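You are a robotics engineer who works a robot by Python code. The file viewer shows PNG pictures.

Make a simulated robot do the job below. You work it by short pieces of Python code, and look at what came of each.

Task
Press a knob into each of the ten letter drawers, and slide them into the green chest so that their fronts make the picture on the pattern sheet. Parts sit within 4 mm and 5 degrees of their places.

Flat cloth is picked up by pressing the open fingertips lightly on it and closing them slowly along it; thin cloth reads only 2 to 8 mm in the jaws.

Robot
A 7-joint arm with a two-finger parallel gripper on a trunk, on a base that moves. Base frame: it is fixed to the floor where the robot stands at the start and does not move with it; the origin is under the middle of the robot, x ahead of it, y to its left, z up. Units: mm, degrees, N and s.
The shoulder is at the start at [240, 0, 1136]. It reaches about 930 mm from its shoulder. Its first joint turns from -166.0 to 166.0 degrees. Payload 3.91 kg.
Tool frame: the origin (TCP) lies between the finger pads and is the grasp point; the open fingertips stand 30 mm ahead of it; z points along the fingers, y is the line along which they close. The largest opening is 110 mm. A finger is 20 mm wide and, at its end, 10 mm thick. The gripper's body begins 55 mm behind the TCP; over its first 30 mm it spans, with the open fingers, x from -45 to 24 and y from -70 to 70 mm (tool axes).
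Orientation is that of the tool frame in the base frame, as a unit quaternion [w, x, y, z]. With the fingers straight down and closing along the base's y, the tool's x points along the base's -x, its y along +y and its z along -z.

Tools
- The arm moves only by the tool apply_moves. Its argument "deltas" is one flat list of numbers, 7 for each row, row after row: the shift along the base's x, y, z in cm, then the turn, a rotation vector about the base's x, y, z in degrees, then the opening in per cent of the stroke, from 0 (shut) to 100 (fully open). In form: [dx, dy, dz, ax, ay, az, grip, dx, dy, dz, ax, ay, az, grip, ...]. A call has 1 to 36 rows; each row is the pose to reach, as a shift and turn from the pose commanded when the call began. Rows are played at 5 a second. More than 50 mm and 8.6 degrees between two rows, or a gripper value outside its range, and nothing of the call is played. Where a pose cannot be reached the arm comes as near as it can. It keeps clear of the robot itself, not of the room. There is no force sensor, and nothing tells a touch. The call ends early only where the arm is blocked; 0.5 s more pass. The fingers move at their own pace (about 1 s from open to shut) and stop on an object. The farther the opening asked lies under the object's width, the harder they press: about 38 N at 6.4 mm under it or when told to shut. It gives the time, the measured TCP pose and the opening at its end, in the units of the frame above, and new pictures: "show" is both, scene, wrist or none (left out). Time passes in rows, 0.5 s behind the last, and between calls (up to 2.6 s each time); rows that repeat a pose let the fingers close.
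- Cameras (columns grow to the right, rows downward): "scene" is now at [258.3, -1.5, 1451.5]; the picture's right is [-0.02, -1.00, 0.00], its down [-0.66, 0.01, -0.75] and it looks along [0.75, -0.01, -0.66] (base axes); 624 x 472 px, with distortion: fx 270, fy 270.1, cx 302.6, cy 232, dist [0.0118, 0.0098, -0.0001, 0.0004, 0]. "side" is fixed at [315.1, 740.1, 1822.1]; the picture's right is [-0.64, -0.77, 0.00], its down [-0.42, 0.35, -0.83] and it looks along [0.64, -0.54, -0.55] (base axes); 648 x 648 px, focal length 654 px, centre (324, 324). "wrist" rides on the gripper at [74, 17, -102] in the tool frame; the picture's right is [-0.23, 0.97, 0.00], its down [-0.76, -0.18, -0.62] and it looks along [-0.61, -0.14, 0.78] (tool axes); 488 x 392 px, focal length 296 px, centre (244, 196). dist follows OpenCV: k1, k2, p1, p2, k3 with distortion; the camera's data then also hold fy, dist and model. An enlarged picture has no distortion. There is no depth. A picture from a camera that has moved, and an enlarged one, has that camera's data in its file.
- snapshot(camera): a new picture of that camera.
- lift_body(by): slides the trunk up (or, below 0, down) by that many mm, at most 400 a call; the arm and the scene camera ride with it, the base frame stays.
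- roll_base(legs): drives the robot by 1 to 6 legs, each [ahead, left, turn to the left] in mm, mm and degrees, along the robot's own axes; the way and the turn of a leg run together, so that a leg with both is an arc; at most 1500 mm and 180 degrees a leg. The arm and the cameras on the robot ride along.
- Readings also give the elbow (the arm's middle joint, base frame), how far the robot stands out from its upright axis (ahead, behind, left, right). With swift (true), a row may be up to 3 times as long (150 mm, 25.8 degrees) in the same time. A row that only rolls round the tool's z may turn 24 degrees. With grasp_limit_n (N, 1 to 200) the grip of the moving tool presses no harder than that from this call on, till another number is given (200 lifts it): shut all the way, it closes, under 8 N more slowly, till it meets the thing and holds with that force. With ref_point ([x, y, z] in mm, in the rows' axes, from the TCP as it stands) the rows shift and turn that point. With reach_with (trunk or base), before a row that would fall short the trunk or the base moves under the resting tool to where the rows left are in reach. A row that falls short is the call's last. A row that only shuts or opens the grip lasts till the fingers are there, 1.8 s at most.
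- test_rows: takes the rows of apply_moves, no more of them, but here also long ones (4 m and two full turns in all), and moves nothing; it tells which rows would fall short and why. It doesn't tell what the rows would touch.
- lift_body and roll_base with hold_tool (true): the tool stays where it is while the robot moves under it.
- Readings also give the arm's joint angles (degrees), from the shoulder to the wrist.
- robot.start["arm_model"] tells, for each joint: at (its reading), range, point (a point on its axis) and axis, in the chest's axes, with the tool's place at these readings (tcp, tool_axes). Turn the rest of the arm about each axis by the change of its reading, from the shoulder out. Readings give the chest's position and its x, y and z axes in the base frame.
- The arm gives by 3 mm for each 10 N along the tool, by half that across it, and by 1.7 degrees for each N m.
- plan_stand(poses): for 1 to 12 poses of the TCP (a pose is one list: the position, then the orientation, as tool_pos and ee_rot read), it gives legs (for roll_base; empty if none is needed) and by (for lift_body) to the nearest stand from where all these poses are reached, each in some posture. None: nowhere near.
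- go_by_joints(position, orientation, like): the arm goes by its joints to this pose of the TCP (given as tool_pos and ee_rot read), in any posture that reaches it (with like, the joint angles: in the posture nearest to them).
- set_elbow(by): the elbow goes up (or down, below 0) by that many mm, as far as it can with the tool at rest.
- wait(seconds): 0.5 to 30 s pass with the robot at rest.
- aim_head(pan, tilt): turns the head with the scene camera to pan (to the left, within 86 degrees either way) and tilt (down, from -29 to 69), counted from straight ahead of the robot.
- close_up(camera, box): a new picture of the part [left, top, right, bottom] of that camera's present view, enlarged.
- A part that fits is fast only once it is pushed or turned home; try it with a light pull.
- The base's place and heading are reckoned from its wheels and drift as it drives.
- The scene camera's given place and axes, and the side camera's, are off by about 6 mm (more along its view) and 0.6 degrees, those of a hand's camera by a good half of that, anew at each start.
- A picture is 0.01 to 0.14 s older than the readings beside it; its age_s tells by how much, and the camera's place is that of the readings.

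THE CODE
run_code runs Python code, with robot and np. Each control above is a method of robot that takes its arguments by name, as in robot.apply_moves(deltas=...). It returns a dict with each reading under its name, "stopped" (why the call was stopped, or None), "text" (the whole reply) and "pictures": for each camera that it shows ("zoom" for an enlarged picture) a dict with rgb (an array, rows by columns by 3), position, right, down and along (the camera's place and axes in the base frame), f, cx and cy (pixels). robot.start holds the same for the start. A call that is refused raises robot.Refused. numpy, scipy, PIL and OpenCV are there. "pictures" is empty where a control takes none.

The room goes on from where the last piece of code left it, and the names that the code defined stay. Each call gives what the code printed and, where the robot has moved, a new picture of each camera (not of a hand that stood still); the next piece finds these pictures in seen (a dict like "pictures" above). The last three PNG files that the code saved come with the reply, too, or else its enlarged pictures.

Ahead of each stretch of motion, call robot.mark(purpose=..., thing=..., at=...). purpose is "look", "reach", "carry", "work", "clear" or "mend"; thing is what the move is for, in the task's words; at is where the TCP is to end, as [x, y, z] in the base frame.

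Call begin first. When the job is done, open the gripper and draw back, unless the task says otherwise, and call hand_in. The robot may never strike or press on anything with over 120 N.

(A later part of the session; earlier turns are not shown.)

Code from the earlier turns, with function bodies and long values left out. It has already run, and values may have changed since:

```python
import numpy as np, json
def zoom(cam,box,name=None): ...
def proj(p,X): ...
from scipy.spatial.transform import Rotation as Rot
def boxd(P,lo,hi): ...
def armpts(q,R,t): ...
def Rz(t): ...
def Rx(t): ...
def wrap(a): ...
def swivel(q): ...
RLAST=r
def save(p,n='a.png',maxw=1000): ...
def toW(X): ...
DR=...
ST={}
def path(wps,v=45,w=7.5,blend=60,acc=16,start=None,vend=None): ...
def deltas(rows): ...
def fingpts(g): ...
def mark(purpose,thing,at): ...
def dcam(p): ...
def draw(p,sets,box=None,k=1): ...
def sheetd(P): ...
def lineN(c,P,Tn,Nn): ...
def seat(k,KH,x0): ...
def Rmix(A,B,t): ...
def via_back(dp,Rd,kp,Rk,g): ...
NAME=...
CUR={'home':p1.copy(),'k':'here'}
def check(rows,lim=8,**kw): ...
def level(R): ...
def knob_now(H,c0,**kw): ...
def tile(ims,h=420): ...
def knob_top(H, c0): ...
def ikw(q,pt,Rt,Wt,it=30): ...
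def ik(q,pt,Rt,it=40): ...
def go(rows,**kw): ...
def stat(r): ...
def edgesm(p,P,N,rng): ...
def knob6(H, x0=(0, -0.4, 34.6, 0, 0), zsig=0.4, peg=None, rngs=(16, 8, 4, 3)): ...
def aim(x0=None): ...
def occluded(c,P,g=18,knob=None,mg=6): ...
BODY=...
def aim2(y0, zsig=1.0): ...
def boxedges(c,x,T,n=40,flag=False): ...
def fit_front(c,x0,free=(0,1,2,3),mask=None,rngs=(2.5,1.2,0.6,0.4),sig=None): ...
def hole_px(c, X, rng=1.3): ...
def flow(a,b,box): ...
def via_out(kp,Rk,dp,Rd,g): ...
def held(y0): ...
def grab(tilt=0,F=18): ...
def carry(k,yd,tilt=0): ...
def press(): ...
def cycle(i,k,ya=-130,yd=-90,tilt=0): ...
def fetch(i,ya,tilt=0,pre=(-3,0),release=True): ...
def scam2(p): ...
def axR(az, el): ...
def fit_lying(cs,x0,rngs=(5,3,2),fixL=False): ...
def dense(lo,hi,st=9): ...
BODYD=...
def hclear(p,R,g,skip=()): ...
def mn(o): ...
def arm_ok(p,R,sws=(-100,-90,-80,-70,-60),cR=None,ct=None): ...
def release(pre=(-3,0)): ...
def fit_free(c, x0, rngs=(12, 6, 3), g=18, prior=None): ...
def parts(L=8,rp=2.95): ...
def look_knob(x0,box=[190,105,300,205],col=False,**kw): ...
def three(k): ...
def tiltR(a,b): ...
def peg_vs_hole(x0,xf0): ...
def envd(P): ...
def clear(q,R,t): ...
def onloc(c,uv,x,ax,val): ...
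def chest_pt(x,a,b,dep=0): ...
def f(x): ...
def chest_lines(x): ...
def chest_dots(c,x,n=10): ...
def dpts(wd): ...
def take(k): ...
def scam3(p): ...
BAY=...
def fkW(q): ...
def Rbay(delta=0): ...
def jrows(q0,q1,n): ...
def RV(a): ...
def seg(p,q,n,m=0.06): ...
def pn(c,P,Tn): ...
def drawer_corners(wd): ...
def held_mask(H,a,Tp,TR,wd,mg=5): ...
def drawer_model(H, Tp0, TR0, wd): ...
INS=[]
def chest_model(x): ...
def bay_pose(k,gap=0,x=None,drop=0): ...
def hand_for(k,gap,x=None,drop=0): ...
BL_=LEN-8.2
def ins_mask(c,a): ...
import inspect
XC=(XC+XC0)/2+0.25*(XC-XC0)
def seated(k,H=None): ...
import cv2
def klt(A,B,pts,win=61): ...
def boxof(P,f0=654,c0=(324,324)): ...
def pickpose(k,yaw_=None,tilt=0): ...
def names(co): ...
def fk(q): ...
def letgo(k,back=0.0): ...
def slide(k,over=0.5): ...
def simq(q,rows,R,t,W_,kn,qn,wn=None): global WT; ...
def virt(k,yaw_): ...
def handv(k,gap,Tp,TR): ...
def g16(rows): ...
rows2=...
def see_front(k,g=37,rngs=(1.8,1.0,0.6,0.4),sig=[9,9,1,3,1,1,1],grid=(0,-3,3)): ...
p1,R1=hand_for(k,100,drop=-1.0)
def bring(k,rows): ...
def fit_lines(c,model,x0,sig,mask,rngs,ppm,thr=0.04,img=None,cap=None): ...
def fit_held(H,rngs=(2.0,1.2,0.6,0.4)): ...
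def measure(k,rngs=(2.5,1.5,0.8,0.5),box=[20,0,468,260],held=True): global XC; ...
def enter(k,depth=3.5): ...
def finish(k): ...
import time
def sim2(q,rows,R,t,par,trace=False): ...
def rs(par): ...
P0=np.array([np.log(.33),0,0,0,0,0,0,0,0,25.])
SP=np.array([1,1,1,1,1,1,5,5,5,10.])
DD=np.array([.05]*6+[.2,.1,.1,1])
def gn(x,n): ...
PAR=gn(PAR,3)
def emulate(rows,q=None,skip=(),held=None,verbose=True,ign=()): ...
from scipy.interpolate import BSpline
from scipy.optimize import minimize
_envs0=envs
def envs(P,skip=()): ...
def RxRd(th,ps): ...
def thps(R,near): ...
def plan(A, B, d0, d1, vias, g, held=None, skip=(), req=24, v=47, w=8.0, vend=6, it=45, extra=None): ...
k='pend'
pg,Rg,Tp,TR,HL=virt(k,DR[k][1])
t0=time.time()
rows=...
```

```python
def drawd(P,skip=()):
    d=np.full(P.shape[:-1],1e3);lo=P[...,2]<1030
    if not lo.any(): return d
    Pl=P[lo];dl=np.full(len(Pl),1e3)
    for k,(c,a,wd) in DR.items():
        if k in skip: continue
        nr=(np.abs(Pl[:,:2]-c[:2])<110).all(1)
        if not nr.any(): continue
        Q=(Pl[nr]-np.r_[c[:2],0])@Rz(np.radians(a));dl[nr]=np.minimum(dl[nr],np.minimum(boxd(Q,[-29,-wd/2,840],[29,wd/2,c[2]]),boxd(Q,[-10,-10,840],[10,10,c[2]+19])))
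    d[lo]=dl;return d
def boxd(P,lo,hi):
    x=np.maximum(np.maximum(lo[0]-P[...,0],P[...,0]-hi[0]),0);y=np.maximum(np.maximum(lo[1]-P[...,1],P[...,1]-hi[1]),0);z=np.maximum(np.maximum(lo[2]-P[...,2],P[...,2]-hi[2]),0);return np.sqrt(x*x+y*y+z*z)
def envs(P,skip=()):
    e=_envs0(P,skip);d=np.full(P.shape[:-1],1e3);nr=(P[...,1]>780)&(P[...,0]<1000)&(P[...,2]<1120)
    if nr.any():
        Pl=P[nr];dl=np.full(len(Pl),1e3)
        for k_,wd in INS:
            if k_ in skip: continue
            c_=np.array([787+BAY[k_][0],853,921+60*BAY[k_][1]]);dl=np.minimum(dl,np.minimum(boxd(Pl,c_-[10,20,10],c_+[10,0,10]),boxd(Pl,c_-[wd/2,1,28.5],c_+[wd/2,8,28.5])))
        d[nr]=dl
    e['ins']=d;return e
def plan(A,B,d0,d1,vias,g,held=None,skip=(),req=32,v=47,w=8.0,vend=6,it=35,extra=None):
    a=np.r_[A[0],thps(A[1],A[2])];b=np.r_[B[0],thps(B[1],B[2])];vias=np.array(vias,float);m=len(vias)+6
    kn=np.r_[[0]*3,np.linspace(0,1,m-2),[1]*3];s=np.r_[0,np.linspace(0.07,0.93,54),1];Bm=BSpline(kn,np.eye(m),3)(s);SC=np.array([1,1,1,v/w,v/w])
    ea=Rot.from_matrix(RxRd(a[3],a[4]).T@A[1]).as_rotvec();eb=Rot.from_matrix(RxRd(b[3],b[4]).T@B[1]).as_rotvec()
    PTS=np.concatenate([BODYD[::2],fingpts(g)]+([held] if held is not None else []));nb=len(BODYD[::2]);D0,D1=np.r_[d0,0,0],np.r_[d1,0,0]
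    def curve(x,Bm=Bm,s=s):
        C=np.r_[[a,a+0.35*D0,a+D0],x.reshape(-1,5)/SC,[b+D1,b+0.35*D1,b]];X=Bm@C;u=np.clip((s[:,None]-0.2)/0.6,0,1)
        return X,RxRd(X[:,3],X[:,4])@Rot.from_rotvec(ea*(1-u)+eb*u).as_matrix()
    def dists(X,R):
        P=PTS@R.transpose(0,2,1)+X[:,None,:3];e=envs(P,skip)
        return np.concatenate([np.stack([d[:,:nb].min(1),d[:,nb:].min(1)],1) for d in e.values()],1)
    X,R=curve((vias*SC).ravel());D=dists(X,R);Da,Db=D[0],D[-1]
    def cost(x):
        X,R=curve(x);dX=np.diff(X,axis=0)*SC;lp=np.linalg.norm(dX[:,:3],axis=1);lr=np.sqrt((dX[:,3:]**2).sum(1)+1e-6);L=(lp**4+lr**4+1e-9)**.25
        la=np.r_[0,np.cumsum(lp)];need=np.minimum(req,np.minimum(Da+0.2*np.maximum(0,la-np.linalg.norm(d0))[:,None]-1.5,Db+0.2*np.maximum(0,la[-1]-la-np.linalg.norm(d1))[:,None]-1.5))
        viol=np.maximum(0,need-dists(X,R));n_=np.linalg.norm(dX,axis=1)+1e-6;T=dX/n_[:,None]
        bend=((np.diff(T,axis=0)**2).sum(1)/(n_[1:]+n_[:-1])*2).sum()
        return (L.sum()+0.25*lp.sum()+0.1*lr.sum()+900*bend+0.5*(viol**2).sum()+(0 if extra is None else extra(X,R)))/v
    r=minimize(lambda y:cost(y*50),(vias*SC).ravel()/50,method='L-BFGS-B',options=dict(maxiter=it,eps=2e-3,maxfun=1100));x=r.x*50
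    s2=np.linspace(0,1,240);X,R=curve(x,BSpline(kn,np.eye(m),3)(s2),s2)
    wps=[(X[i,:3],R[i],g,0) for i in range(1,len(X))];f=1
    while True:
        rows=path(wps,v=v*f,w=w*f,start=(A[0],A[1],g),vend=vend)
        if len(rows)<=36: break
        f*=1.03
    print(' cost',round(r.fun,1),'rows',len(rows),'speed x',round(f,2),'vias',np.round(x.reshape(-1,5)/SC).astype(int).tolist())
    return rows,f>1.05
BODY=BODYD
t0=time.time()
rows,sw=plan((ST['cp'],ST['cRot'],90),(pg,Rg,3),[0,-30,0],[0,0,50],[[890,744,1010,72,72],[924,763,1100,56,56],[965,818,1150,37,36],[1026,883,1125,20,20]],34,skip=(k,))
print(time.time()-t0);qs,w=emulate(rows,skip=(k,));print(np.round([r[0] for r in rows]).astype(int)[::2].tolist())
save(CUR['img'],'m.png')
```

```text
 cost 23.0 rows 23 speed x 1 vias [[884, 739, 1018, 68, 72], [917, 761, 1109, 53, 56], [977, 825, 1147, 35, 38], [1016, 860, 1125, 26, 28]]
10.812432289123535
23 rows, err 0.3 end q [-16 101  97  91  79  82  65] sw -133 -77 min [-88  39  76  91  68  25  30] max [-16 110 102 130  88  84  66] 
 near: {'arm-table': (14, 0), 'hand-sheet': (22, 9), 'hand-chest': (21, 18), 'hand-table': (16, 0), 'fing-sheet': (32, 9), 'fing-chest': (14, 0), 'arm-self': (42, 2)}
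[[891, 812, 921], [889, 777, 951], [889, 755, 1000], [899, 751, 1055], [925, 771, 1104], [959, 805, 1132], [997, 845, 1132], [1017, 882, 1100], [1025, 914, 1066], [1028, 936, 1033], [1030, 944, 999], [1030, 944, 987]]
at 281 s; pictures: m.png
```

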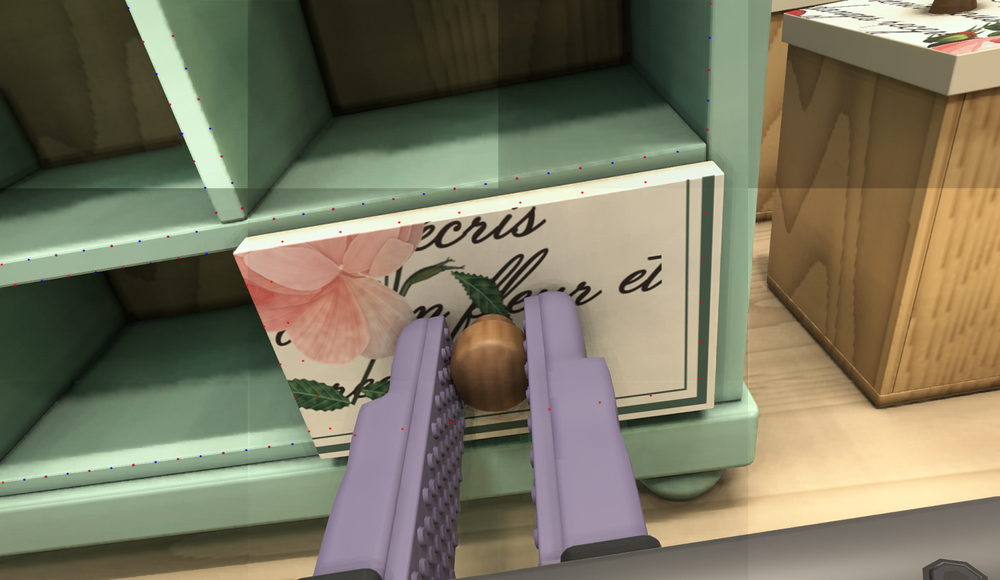

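```python
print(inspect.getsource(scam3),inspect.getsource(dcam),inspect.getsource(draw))
Zs=zoom('scene',[270,180,480,340]);Zd=zoom('side',[270,190,420,400])
Pt=np.array([[996,736,1115],[1420,736,1115],[996,588,851],[959,847,1085],[959,968,1085],[617,847,1085],[1030,944.4,972],[1201.3,908.1,972],[1045.6,1084.4,972]])
try: cs=scam3(Zs)
except Exception as e: print(e)
cd_=dcam(Zd)
a1=proj(cs,Pt);a2=proj(cd_,Pt);print(a1,a2)
def dots(P,a):
    im=P['rgb'].copy()
    for x_,y_ in a:
        if abs(x_)<3000 and abs(y_)<3000: cv2.circle(im,(int(round(x_)),int(round(y_))),4,(0,0,255),1)
    return im
i1,i2=dots(Zs,a1),dots(Zd,a2);h=max(i1.shape[0],i2.shape[0])
save(np.concatenate([np.pad(i,((0,h-i.shape[0]),(0,0),(0,0))) for i in(i1,i2)],1),'m.png')
```

```text
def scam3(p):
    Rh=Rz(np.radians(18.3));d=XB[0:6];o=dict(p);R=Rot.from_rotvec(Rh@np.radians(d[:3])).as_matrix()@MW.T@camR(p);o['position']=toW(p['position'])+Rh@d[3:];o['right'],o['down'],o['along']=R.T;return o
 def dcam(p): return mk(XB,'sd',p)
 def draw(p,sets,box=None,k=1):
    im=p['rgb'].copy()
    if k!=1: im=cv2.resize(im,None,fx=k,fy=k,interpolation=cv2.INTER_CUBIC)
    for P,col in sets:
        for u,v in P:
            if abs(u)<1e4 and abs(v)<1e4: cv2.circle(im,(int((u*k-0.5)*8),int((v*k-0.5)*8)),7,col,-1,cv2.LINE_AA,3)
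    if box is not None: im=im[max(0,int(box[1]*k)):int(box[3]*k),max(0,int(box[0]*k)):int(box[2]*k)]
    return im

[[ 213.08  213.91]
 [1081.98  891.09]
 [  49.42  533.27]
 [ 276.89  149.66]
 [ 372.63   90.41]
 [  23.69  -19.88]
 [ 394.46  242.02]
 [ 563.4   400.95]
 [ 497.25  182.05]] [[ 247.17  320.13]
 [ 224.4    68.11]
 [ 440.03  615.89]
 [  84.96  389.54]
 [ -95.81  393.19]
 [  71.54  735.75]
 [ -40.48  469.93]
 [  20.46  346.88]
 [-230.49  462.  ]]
at 281 s; pictures: m.png
```

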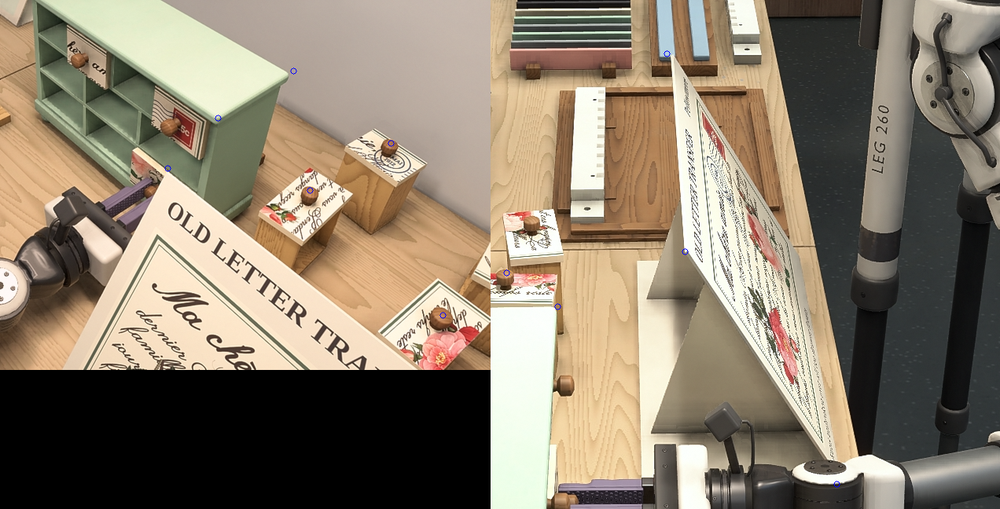

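```python
src=inspect.getsource(plan).replace('BODYD[::2]','BODYD')
import linecache
def redefine(src,name):
    fn=f'<{name}{time.time()}>';linecache.cache[fn]=(len(src),None,src.splitlines(True),fn);exec(compile(src,fn,'exec'),globals())
redefine(src,'plan')
def vet(rows,swift=False,lim=12,**kw):
    qs,w=emulate(rows,**kw);bad={a:b for a,b in w.items() if b[0]<lim and a!=('arm','self') and 0<b[1]<len(rows)-4};assert not bad,bad
    t=robot.test_rows(deltas=deltas(rows))['text'];assert 'every row is in reach' in t,t
    return qs
def reach(k,yaw_,vias,psi0,**kw):
    pg,Rg=pickpose(k,yaw_);pa=ST['cp']-[0,0.4,0];kk=CUR['k'];INS.append((kk,CUR['wd']))
    try:
        rows,sw=plan((pa,ST['cRot'],psi0),(pg,Rg,yaw_),[0,-30,0],[0,0,50],vias,34,skip=(k,),**kw);qs=vet(rows,skip=(k,))
    finally: INS.pop()
    CUR['next']=(k,rows,sw,pg);return qs
def fetch2():
    k,rows,sw,pg=CUR['next'];letgo(CUR['k'],0.4)
    mark('reach',NAME[k]+' by its knob',pg);go(rows,**(dict(swift=True) if sw else {}))
    see_front(k);save(CUR['img'],'m.png')
qs=reach('pend',DR['pend'][1],[[884,739,1018,68,72],[910,761,1115,53,56],[977,825,1155,35,38],[1016,870,1130,22,24]],90)
fetch2()
```

```text
cost 23.1 rows 23 speed x 1 vias [[882, 736, 1025, 68, 72], [917, 751, 1110, 52, 55], [964, 812, 1149, 33, 37], [1023, 872, 1127, 22, 24]]
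23 rows, err 0.3 end q [-16 101  97  91  79  83  65] sw -133 -77 min [-88  39  76  91  68  26  32] max [-16 111 102 130  86  84  66] 
 near: {'arm-table': (14, 0), 'hand-sheet': (31, 6), 'hand-chest': (22, 18), 'hand-table': (16, 0), 'fing-sheet': (32, 9), 'fing-chest': (14, 0), 'fing-ins': (7, 0), 'arm-self': (42, 2)}
t 281.9 p [892.05 820.19 920.3 ] err [ 0.68  0.11 -0.42] [0.03 0.21 0.15] g 37.3 q [-84  39 100 110  68  27  66] sw -133 elbow z 885 trunk 1.0  
t 287.0 p [1029.61  943.22  985.  ] err [-0.11 -0.8  -2.04] [0.   0.   0.02] g 37.3 q [-16 102  98  91  78  82  65] sw -76 elbow z 1234 trunk 1.0  
 front [1030.73  941.25  953.62    2.78] res 0.011 [38 19  5 11] in tool [ 0.88  2.81 33.42] agree 1
at 287 s; pictures: scene, wrist, side, m.png
```

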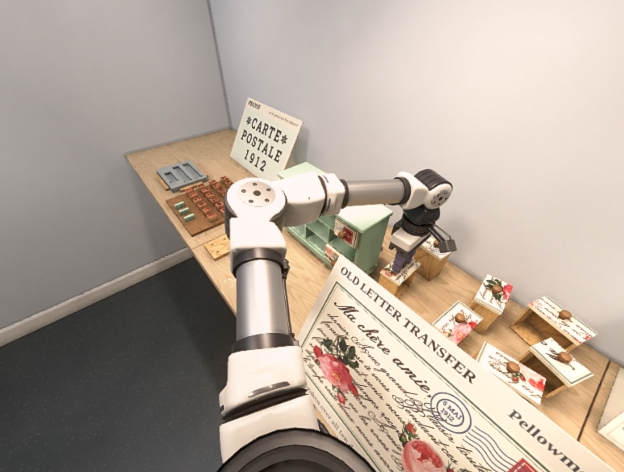

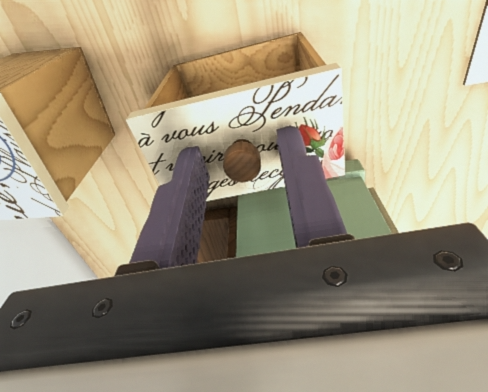

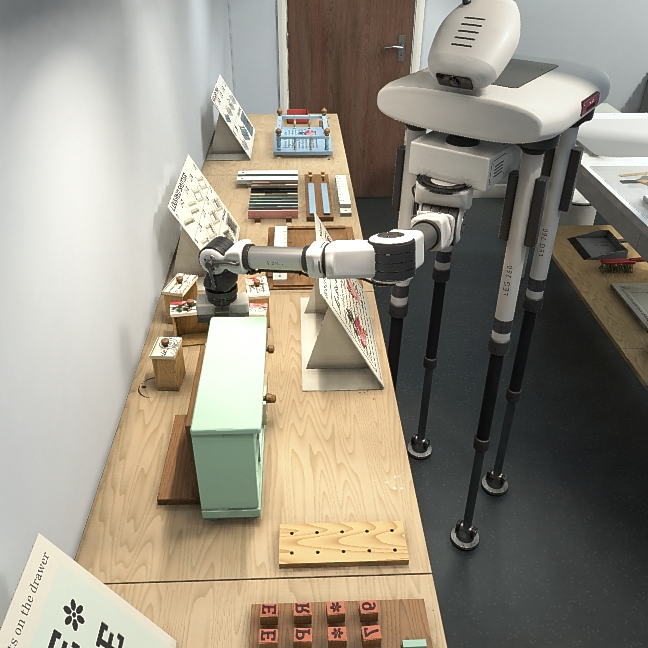

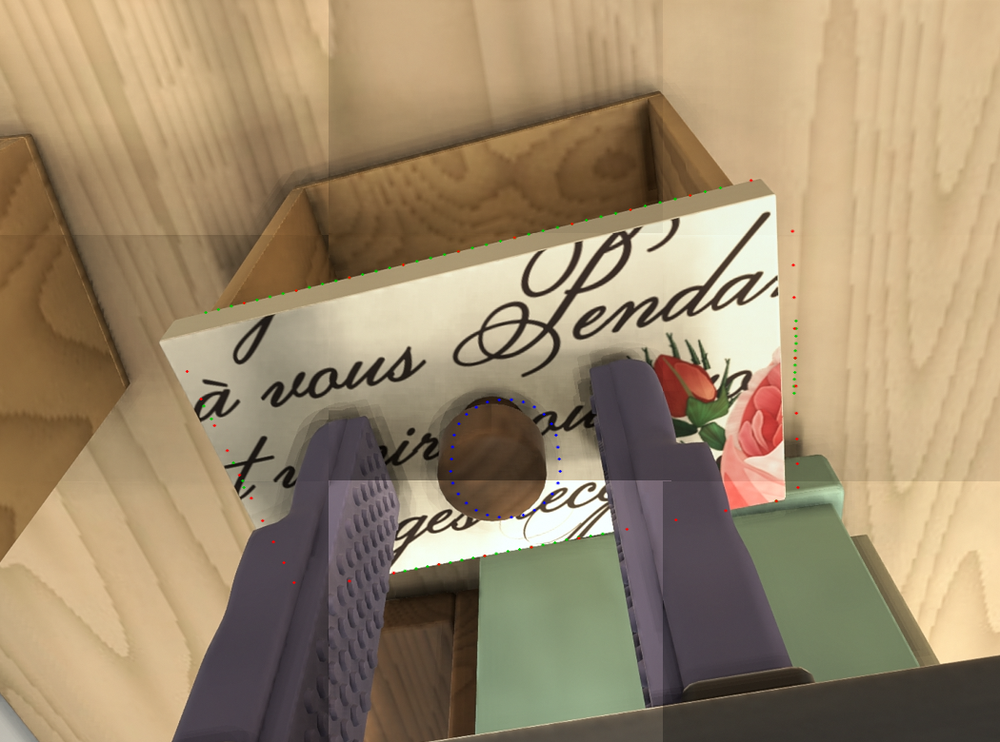

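```python
redefine(inspect.getsource(see_front).replace('e*20+','e*5+').replace('sum(cnt)/100','sum(cnt)/30').replace('grid=(0,-3,3)','grid=(0,-2,2)'),'see_front')
see_front('pend');save(CUR['img'],'m.png')
```

```text
front [1030.56  943.48  953.46    2.81] res 0.039 [39 18 15 40] in tool [ 0.81  0.58 33.58] agree 4
at 287 s; pictures: m.png
```

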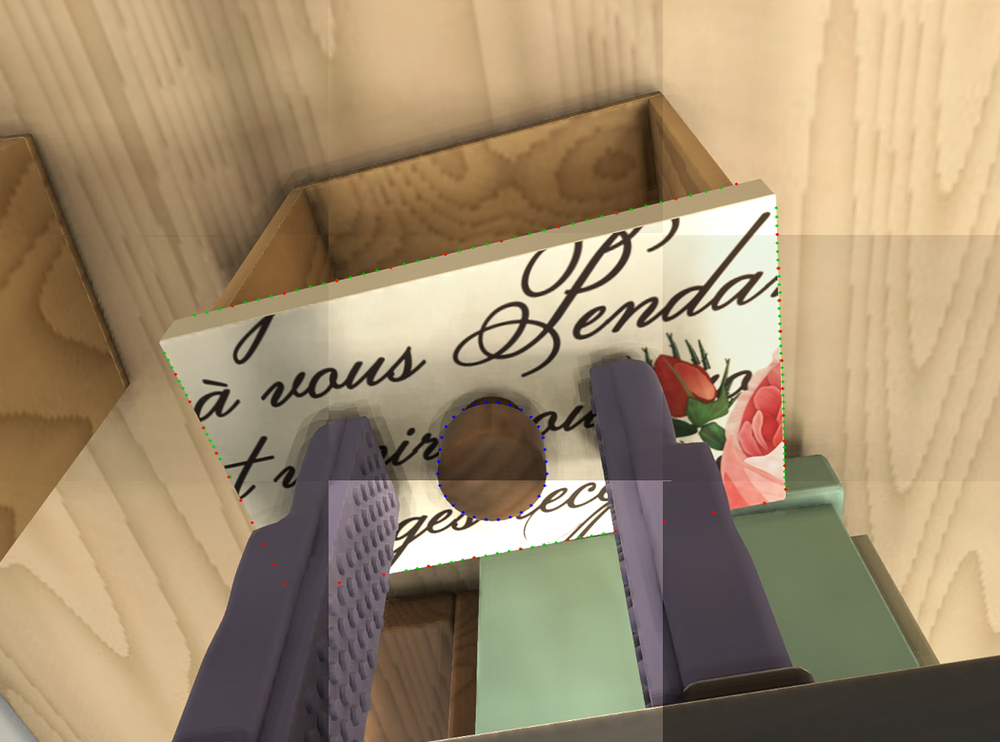

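```python
def grab2(k):
    DR[k][1]=CUR['x'][3];take(k);save(CUR['img'],'m.png')
def carry2(k,vias,psi0,psi1,drop=0,**kw):
    p1,R1=hand_for(k,101,drop=drop)
    rows,sw=plan((ST['cp'],ST['cRot'],psi0),(p1,R1,psi1),[0,0,40],[0,-25,0],vias,16,held=CUR['HELD'],vend=5,**kw)
    qs=vet(rows,held=CUR['HELD']);print(np.round([r[0] for r in rows]).astype(int)[::2].tolist())
    emulate(g16(path([(hand_for(k,0)[0],R1,0)],start=(p1,R1,0),v=22,acc=7,vend=3)),q=qs[-1])
    CUR['carry']=([(a,b,0) for a,b,_ in rows],sw)
def bring(k):
    rows,sw=CUR['carry'];mark('carry',NAME[k]+' to its bay',rows[-1][0]);go(rows,**(dict(swift=True) if sw else {}))
    measure(k,rngs=(3.5,2,1,0.5));save(CUR['img'],'m.png')
k='pend';grab2(k)
carry2(k,[[1035,920,1180,5,5],[990,820,1260,25,25],[870,700,1200,55,55],[790,660,1030,80,82]],3,90)
```

```text
t 287.8 p [1030.52  943.5   985.9 ] err [ 0.24  0.43 -0.96] [0.   0.   0.02] g 16.0 q [-16 102  98  92  78  82  65] sw -76 elbow z 1234 trunk 1.0  
t 288.7 p [1030.31  941.38  997.7 ] err [ 0.03 -1.68 -1.16] [0.11 0.04 0.02] g 15.8 q [-16 102  97  92  78  83  66] sw -76 elbow z 1238 trunk 1.0  
 front [1030.27  943.34  966.22    2.78] res 0.039 [39 13 28 40] in tool [ 0.01 -0.27 32.64] agree 1
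 cost 24.9 rows 23 speed x 1 vias [[1037, 879, 1117, 17, 17], [1045, 794, 1244, 37, 33], [915, 701, 1213, 58, 54], [821, 652, 1029, 82, 81]]
23 rows, err 0.2 end q [-84  40  79 104  64  48  66] sw -76 -137 min [-93  40  57  91  64  48  31] max [-16 108  96 131  78  84  67] 
 near: {'hand-chest': (25, 1), 'held-sheet': (31, 10), 'held-chest': (0, 22), 'held-table': (21, 0), 'held-ins': (5, 21), 'arm-self': (27, 15)}
[[1030, 943, 1008], [1033, 920, 1065], [1038, 872, 1130], [1036, 821, 1195], [1003, 771, 1225], [947, 726, 1208], [893, 692, 1156], [851, 671, 1089], [820, 668, 1033], [797, 684, 996], [788, 708, 982], [787, 719, 982]]
10 rows, err 0.3 end q [-67  42  75  98  68  38  64] sw -137 -136 min [-83  40  75  98  64  38  64] max [-67  42  79 104  68  48  66] 
 near: {'fing-chest': (6, 9), 'fing-ins': (20, 8)}
at 289 s; pictures: scene, wrist, side, m.png
```

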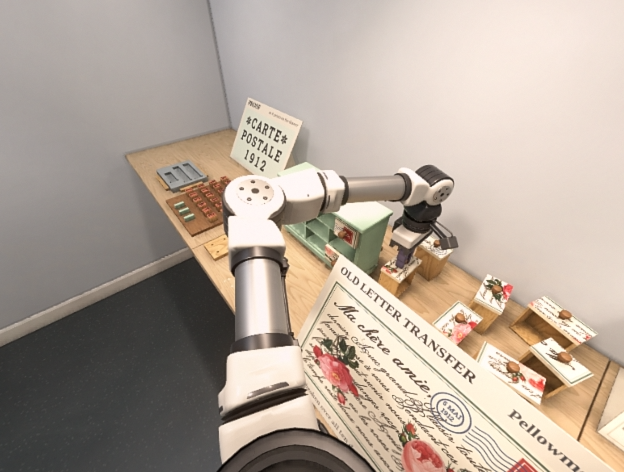

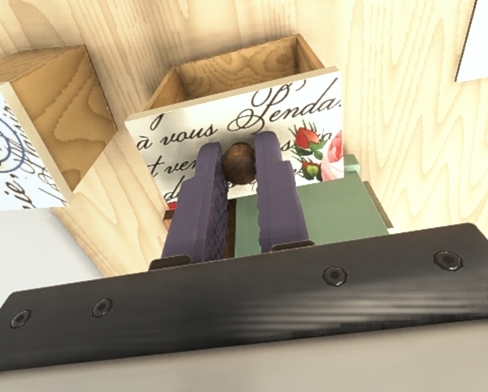

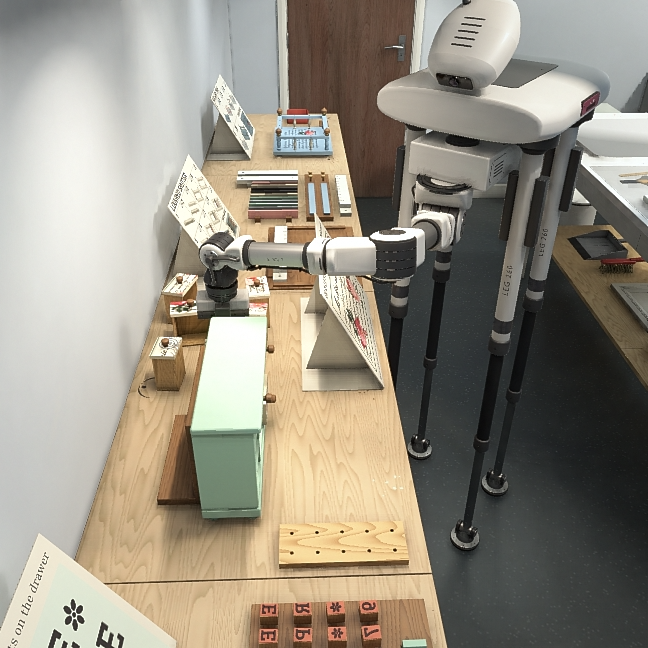

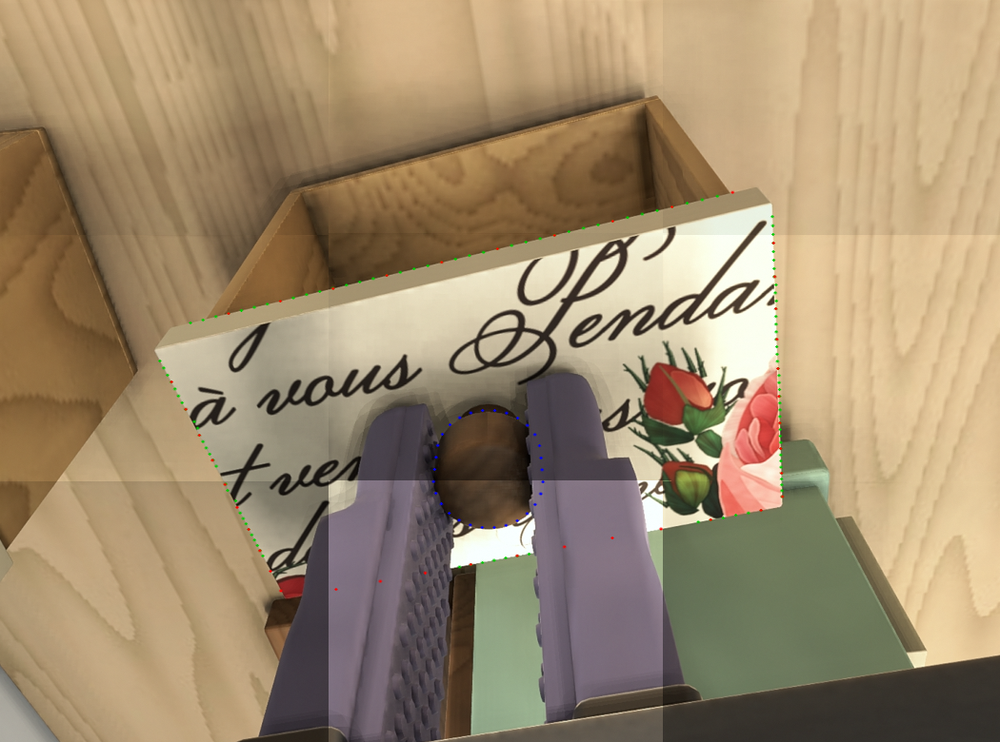

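```python
bring(k)
```

```text
t 293.8 p [785.5  718.95 981.5 ] err [-1.68 -0.19 -0.02] [-0.22 -0.04  0.07] g 15.8 q [-83  37  75 104  68  52  65] sw -141 elbow z 884 trunk 1.0  
 held [ 0.07 -0.04  0.02 -0.   -0.15  0.03] med 0.14 {'b110': (30, -0.0), 'b210': (26, -0.1), 'b211': (26, -0.0), 'f001': (30, -0.0), 'f011': (27, -0.1), 'f101': (9, 0.3), 'f110': (30, -0.1)}
 chest [787.71 860.57 893.44  -0.15   0.34   0.11] sd [0.13 0.13 0.06] med 0.3 132 
 back off: up 0.28 left 0.36 gap 5.0 | front up 0.56 left 0.45 out 100.6 | ang [-0.05  0.16  0.04]
at 294 s; pictures: scene, wrist, side, m.png
```

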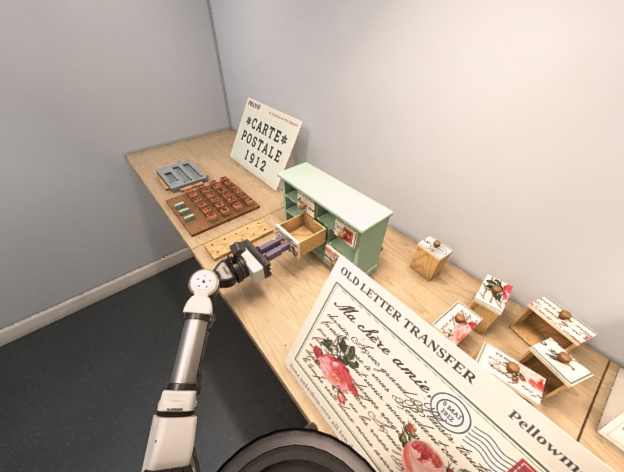

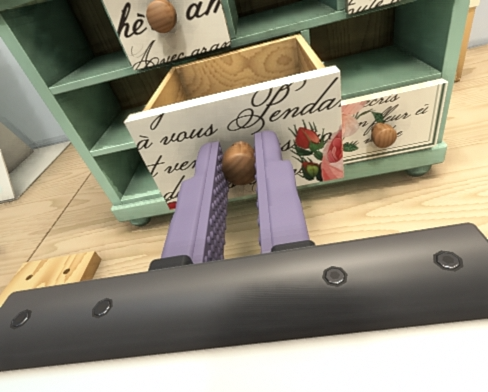

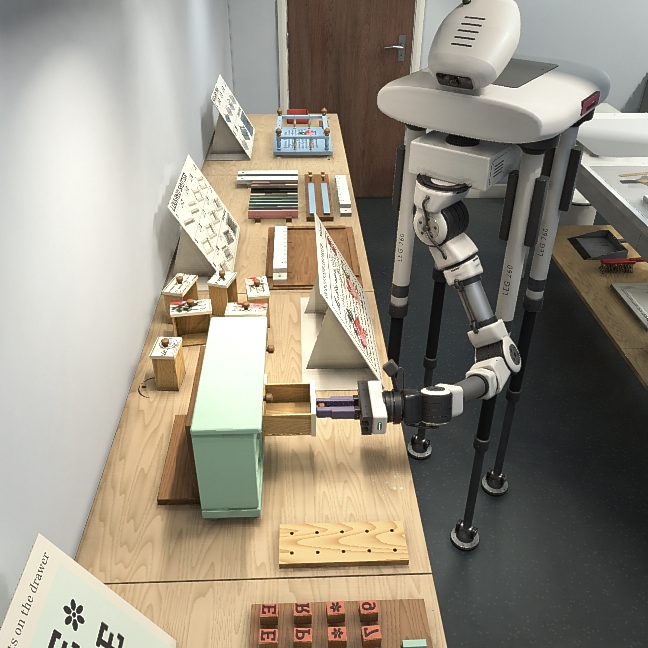

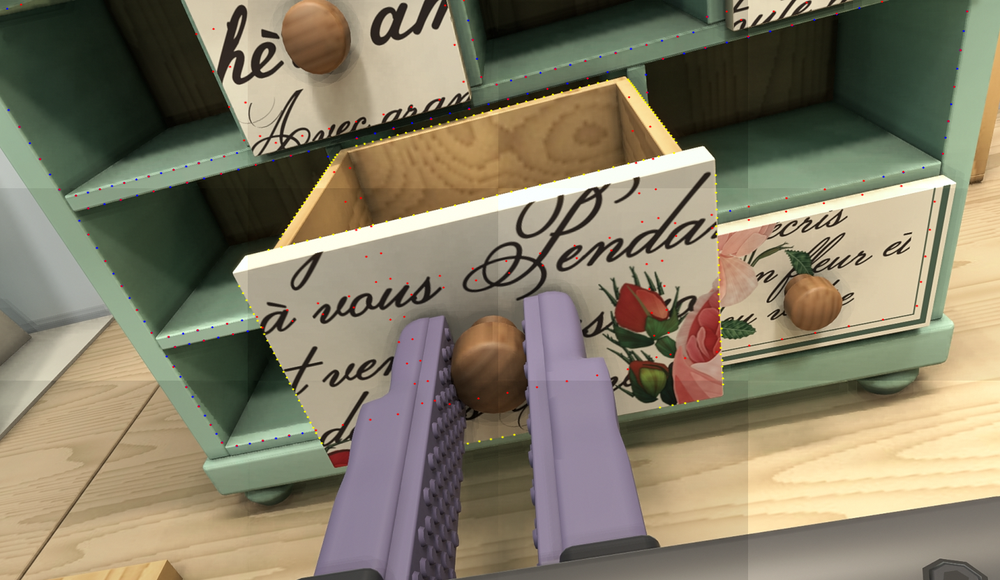

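```python
SEEN=[]
def keep(): SEEN.append((CUR['H'],ST['cp'].copy(),ST['cRot'].copy(),XC.copy(),CUR['Tp'].copy(),CUR['TR'].copy(),CUR['wd'],list(INS)))
def enter(k,depth=3.5,gain=0.7):
    keep();gap0=CUR['back'][2]+8.2
    pn_,Rn=hand_for(k,BL_+gap0);R=Rmix(ST['cRot'],Rn,gain);pb=ST['cp']+gain*(pn_-ST['cp']);ax=-bay_pose(k)[1][:,2]
    mark('carry',NAME[k]+' into its bay',hand_for(k,0,drop=0.8)[0])
    pa=pb+ax*(gap0-max(1.8,0.5*gap0));p=pb+ax*(gap0+depth)
    go([(pa,R,0),(pa*0.6+p*0.4,R,0),(p,R,0)])
    xc=XC.copy();measure(k,rngs=(3,1.8,0.9,0.5),held=False);print(' chest shift',(XC-xc)[:3])
    return CUR['ok'] and CUR['back'][2]+8.2<-(depth-1.6) and abs(XC[1]-xc[1])<1.8
redefine(inspect.getsource(slide).replace("('fing','chest'),","('fing','chest'),('fing','ins'),"),'slide')
finish(k)
```

```text
t 294.8 p [787.32 726.75 979.9 ] err [-0.21 -0.88 -1.21] [-0.37  0.04 -0.07] g 15.8 q [-82  37  75 103  69  51  65] sw -141 elbow z 887 trunk 1.0  
 chest [787.38 861.7  894.36  -0.17   0.36   0.12] sd [0.12 0.14 0.06] med 0.27 122 
 back off: up -0.83 left -0.23 gap -2.4 | front up -0.71 left -0.23 out 93.2 | ang [0.   0.07 0.02]
 chest shift [-0.33  1.13  0.92]
True
 stroke {('fing', 'chest'): 5, ('fing', 'ins'): 21}
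t 297.0 p [787.44 819.45 980.6 ] err [-0.14 -1.9  -1.06] [ 0.25  0.13 -0.18] g 15.8 q [-66  40  72  98  70  41  64] sw -139 elbow z 899 trunk 1.0  
 chest [787.51 862.56 892.93  -0.2    0.22   0.05] sd [0.1  0.25 0.11] med 0.33 95 | front up 0.72 left 0.12 out 0.34 [ 0.03 -0.13 -0.06]
at 297 s; pictures: scene, wrist, side, m.png
```

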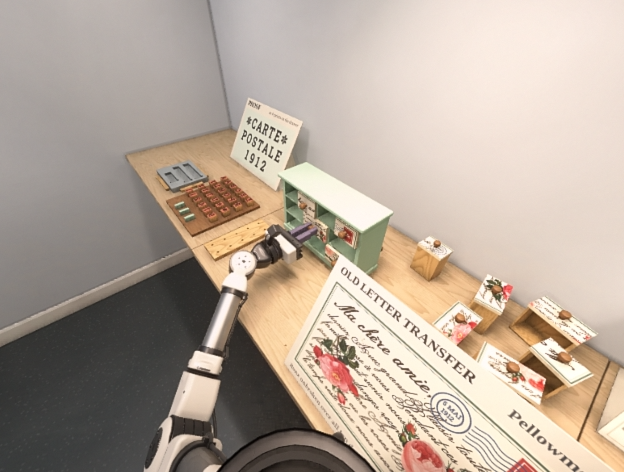

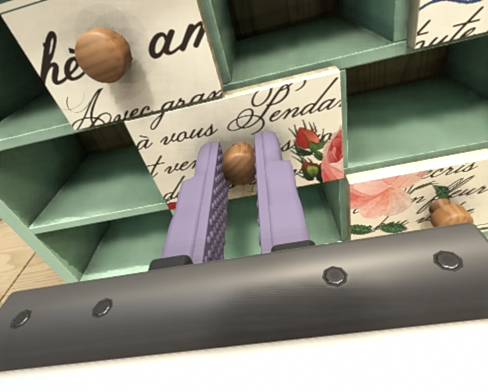

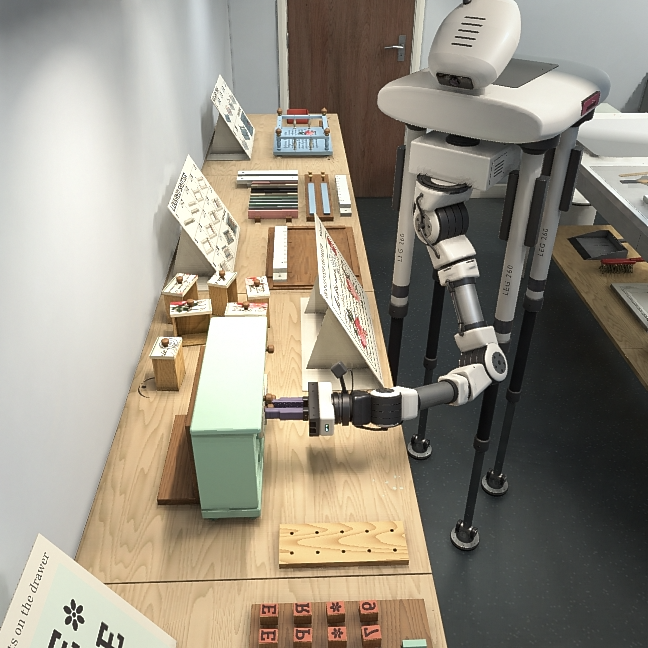

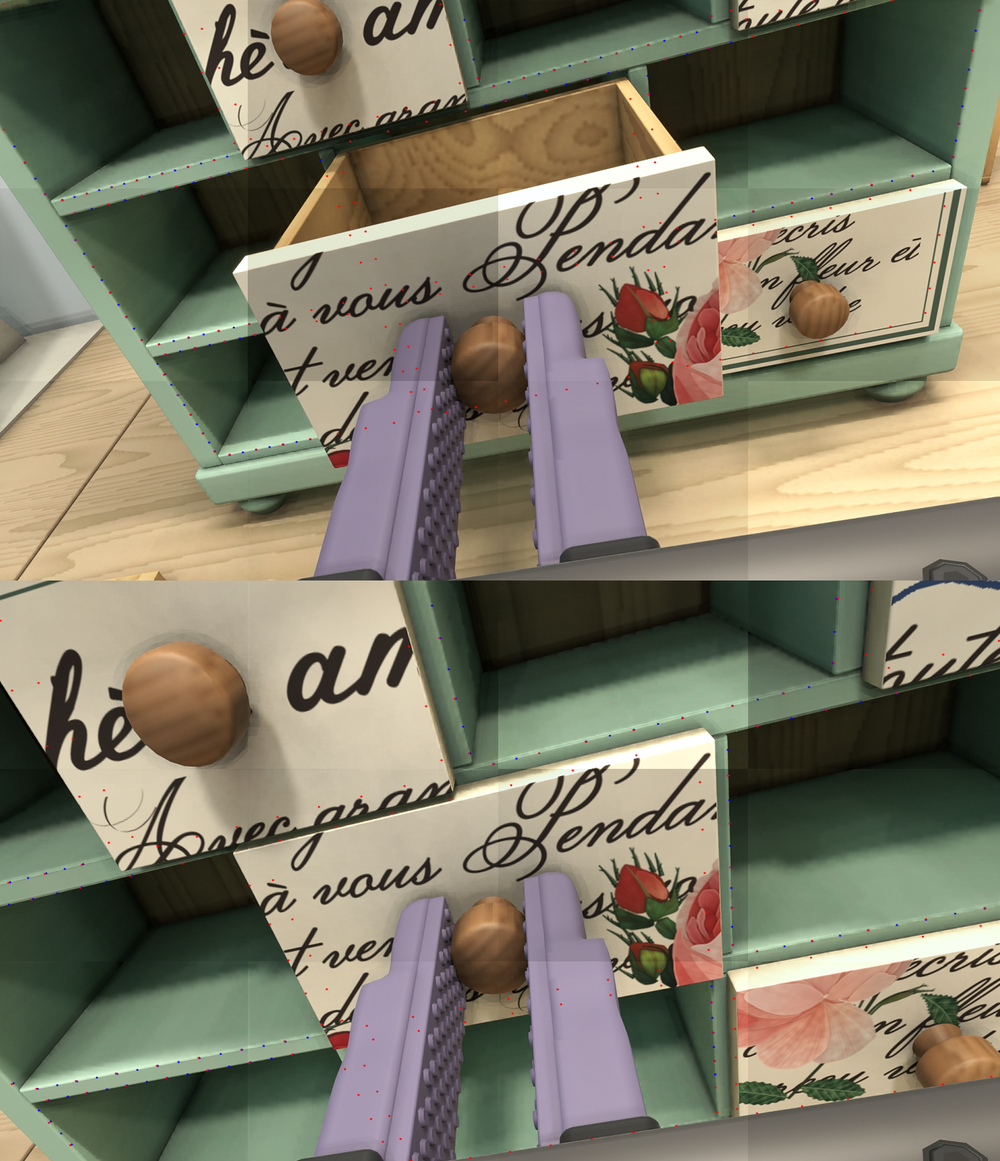

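```python
redefine(inspect.getsource(slide).replace('drop=0.7','drop=1.2'),'slide')
k='ie'
for y in (150,160,170,180,190):
    pg,Rg=pickpose(k,y);print(y,{a:round(b) for a,b in hclear(pg,Rg,34,skip=(k,)).items() if b<60})
qs=reach('ie',174,[[800,740,1060,72,100],[870,790,1170,50,120],[970,930,1190,25,150],[1035,1050,1130,8,170]],90)
pg,Rg,Tp,TR,HL=virt(k,174);p1,R1=handv(k,101,Tp,TR)
rows2,_=plan((pg+[0,0,12],Rg,174),(p1,R1,180),[0,0,40],[0,-25,0],[[1045,1030,1180,10,175],[980,860,1260,35,177],[880,700,1200,62,179],[830,660,1080,82,180]],16,held=HL,skip=(k,))
_=emulate(rows2,q=qs[-1],held=HL,skip=(k,))
save(CUR['img'],'m.png')
```

```text
150 {'wall': 3}
160 {'wall': 15}
170 {'wall': 16}
180 {'wall': 19}
190 {'wall': 12}
 cost 23.7 rows 22 speed x 1 vias [[838, 758, 1052, 74, 104], [924, 811, 1174, 53, 124], [1008, 919, 1152, 32, 145], [1017, 957, 1123, 27, 150]]
22 rows, err 0.2 end q [ 10  96  97  50  81  88 -92] sw -139 -81 min [-77  40  70  50  71  41 -93] max [ 10 103  97 124  92  90  63] 
 near: {'arm-sheet': (33, 21), 'elbow-sheet': (8, 21), 'hand-sheet': (32, 6), 'hand-chest': (42, 15), 'hand-wall': (17, 19), 'fing-chest': (14, 0), 'fing-ins': (4, 1)}
Traceback (most recent call last):
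  File "code142", line 5, in <module>
    qs=reach('ie',174,[[800,740,1060,72,100],[870,790,1170,50,120],[970,930,1190,25,150],[1035,1050,1130,8,170]],90)
  File "code137", line 13, in reach
    rows,sw=plan((pa,ST['cRot'],psi0),(pg,Rg,yaw_),[0,-30,0],[0,0,50],vias,34,skip=(k,),**kw);qs=vet(rows,skip=(k,))
                                                                                                 ~~~^^^^^^^^^^^^^^^^
  File "code137", line 7, in vet
    qs,w=emulate(rows,**kw);bad={a:b for a,b in w.items() if b[0]<lim and a!=('arm','self') and 0<b[1]<len(rows)-4};assert not bad,bad
                                                                                                                           ^^^^^^^
AssertionError: {('fing', 'ins'): (4, 1)}
at 297 s; pictures: none, as the robot has not moved
```

```python
Zd=zoom('side',[440,310,540,410]);cd_=dcam(Zd)
p_,R_,ps,ax=fk(ST['q']);E_=ST['cR']@ps[3]+ST['ct'];A_=ST['cR']@ax[3];print(E_,A_,toW(RLAST['elbow']))
e1=np.cross(A_,[0,0,1.]);e1/=np.linalg.norm(e1);e2=np.cross(A_,e1);an=np.linspace(0,2*np.pi,60)[:,None]
sets=[(proj(cd_,E_+A_*h_+45*(np.cos(an)*e1+np.sin(an)*e2)),c_) for h_,c_ in((55,(255,0,0)),(-55,(0,0,255)),(0,(0,200,0)))]
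i1=draw(Zd,sets)
Zs=zoom('scene',[120,380,240,472]);cs=scam3(Zs)
i2=draw(Zs,[(proj(cs,E_+A_*h_+45*(np.cos(an)*e1+np.sin(an)*e2)),c_) for h_,c_ in((55,(255,0,0)),(-55,(0,0,255)),(0,(0,200,0)))])
h=max(i1.shape[0],i2.shape[0])
save(np.concatenate([np.pad(i,((0,h-i.shape[0]),(0,0),(0,0))) for i in(i1,i2)],1),'m.png')
```

```text
[1018.97  348.52  896.1 ] [ 0.5   0.62 -0.61] [1015.46  348.23  899.3 ]
at 297 s; pictures: m.png
```

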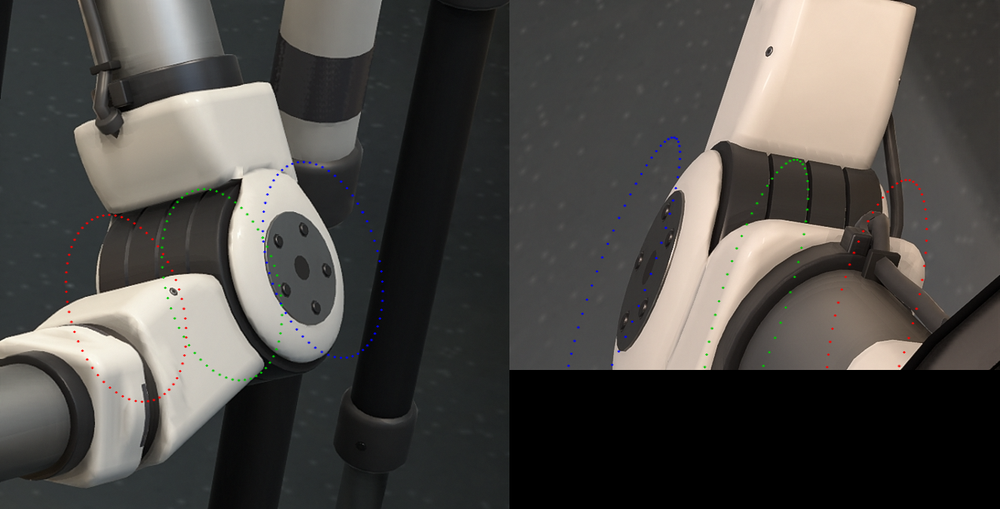

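```python
redefine(inspect.getsource(emulate).replace('ps[3:4],75','ps[3:4],62'),'emulate')
redefine(inspect.getsource(vet).replace('0<b[1]','1<b[1]'),'vet')
qs=reach('ie',177,[[838,758,1052,74,104],[924,811,1174,53,124],[1008,919,1162,32,148],[1030,1010,1123,15,165]],90)
print(np.round([r[0] for r in CUR['next'][1]]).astype(int).tolist())
pg,Rg,Tp,TR,HL=virt(k,177);p1,R1=handv(k,101,Tp,TR)
rows2,_=plan((pg+[0,0,12],Rg,177),(p1,R1,183),[0,0,40],[0,-25,0],[[1045,1030,1180,10,177],[980,860,1260,35,179],[880,700,1200,62,181],[830,660,1080,82,183]],16,held=HL,skip=(k,))
_=emulate(rows2,q=qs[-1],held=HL,skip=(k,))
save(CUR['img'],'m.png')
```

```text
cost 23.9 rows 22 speed x 1 vias [[843, 754, 1064, 72, 106], [933, 819, 1174, 51, 125], [1003, 913, 1151, 32, 144], [1012, 938, 1137, 29, 148]]
22 rows, err 0.1 end q [ 10  96  97  50  81  88 -95] sw -139 -81 min [-77  40  70  50  71  41 -95] max [ 10 103  97 124  92  90  63] 
 near: {'arm-sheet': (33, 21), 'elbow-sheet': (21, 21), 'hand-sheet': (31, 6), 'hand-chest': (44, 15), 'hand-wall': (18, 19), 'fing-chest': (14, 0), 'fing-ins': (4, 1)}
[[788, 812, 982], [795, 792, 993], [811, 778, 1016], [831, 770, 1044], [852, 771, 1072], [874, 780, 1101], [897, 795, 1126], [920, 815, 1146], [943, 838, 1157], [965, 863, 1160], [986, 891, 1155], [1005, 923, 1144], [1016, 954, 1125], [1023, 984, 1106], [1029, 1011, 1086], [1034, 1035, 1068], [1039, 1055, 1051], [1043, 1071, 1033], [1045, 1081, 1015], [1046, 1084, 1000], [1046, 1085, 990], [1046, 1085, 987]]
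 cost 22.5 rows 21 speed x 1 vias [[1032, 961, 1129, 25, 178], [1046, 822, 1221, 51, 179], [951, 706, 1211, 69, 181], [868, 661, 1092, 83, 182]]
21 rows, err 0.1 end q [-86  41  78 115  72  46 -41] sw -81 -138 min [ -94   41   60   50   71   46 -120] max [ 10 105  96 138  90  90 -40] 
 near: {'arm-sheet': (43, 0), 'elbow-sheet': (31, 0), 'hand-wall': (18, 0), 'held-sheet': (31, 12), 'held-chest': (0, 20), 'held-table': (20, 0), 'held-ins': (5, 20), 'arm-self': (26, 14)}
at 297 s; pictures: scene, wrist, side, m.png
```

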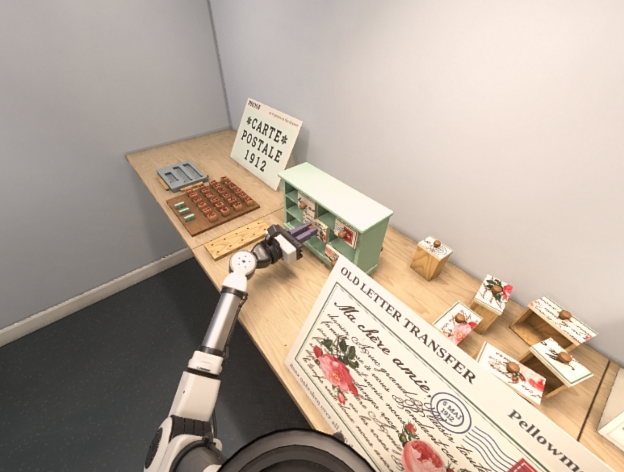

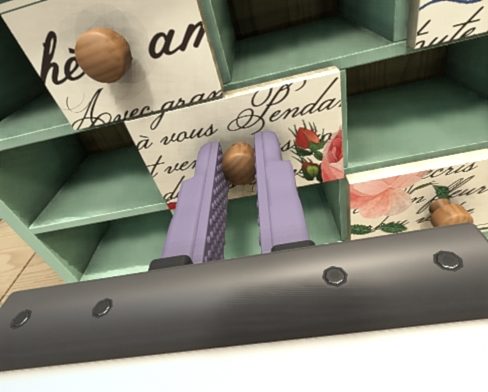

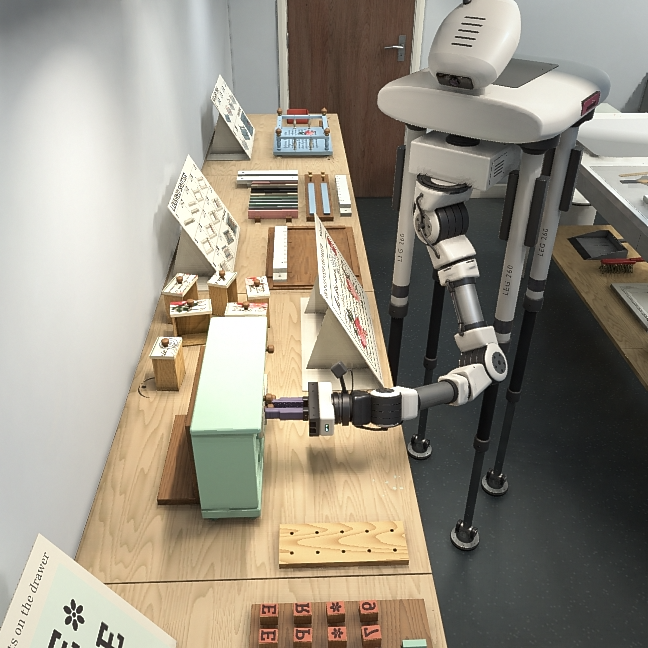

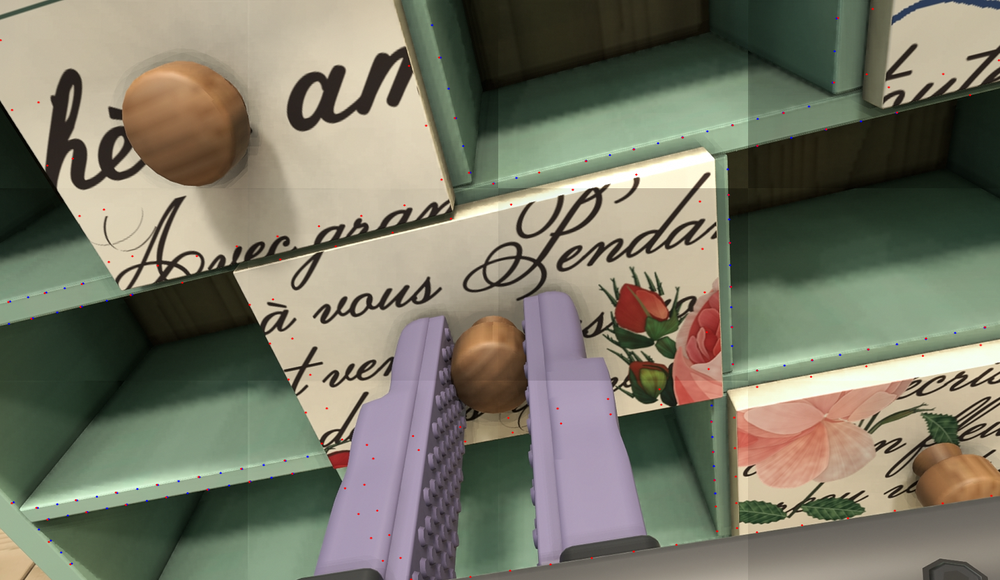

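```python
redefine(inspect.getsource(reach).replace('[0,-30,0],[0,0,50]','[0,-45,0],[0,0,60]'),'reach')
qs=reach('ie',177,[[843,754,1064,72,106],[933,819,1174,51,125],[1003,913,1151,32,144],[1025,990,1125,18,160]],90)
fetch2()
```

```text
cost 24.0 rows 23 speed x 1 vias [[881, 781, 1111, 63, 117], [918, 819, 1165, 54, 125], [1001, 914, 1158, 33, 146], [1011, 933, 1137, 31, 148]]
23 rows, err 0.1 end q [ 10  96  97  50  81  88 -95] sw -139 -81 min [-76  40  70  50  71  40 -95] max [ 10 103  97 123  92  90  63] 
 near: {'arm-sheet': (33, 22), 'elbow-sheet': (21, 22), 'hand-sheet': (35, 6), 'hand-wall': (18, 20), 'fing-chest': (14, 0), 'fing-ins': (5, 1)}
t 297.8 p [787.23 820.78 981.8 ] err [-0.34 -0.18  0.14] [ 0.14  0.09 -0.07] g 37.0 q [-66  40  72  98  71  40  64] sw -139 elbow z 899 trunk 1.0  
t 302.7 p [1045.24 1084.37  985.6 ] err [-0.68 -0.42 -1.2 ] [-0.   -0.   -0.14] g 37.0 q [ 10  96  99  51  79  87 -95] sw -79 elbow z 1202 trunk 1.0  
 front [1045.71 1082.88  953.38   84.41] res 0.013 [14 13 40 33] in tool [ 0.12 -1.91 33.42] agree 4
at 303 s; pictures: scene, wrist, side, m.png
```

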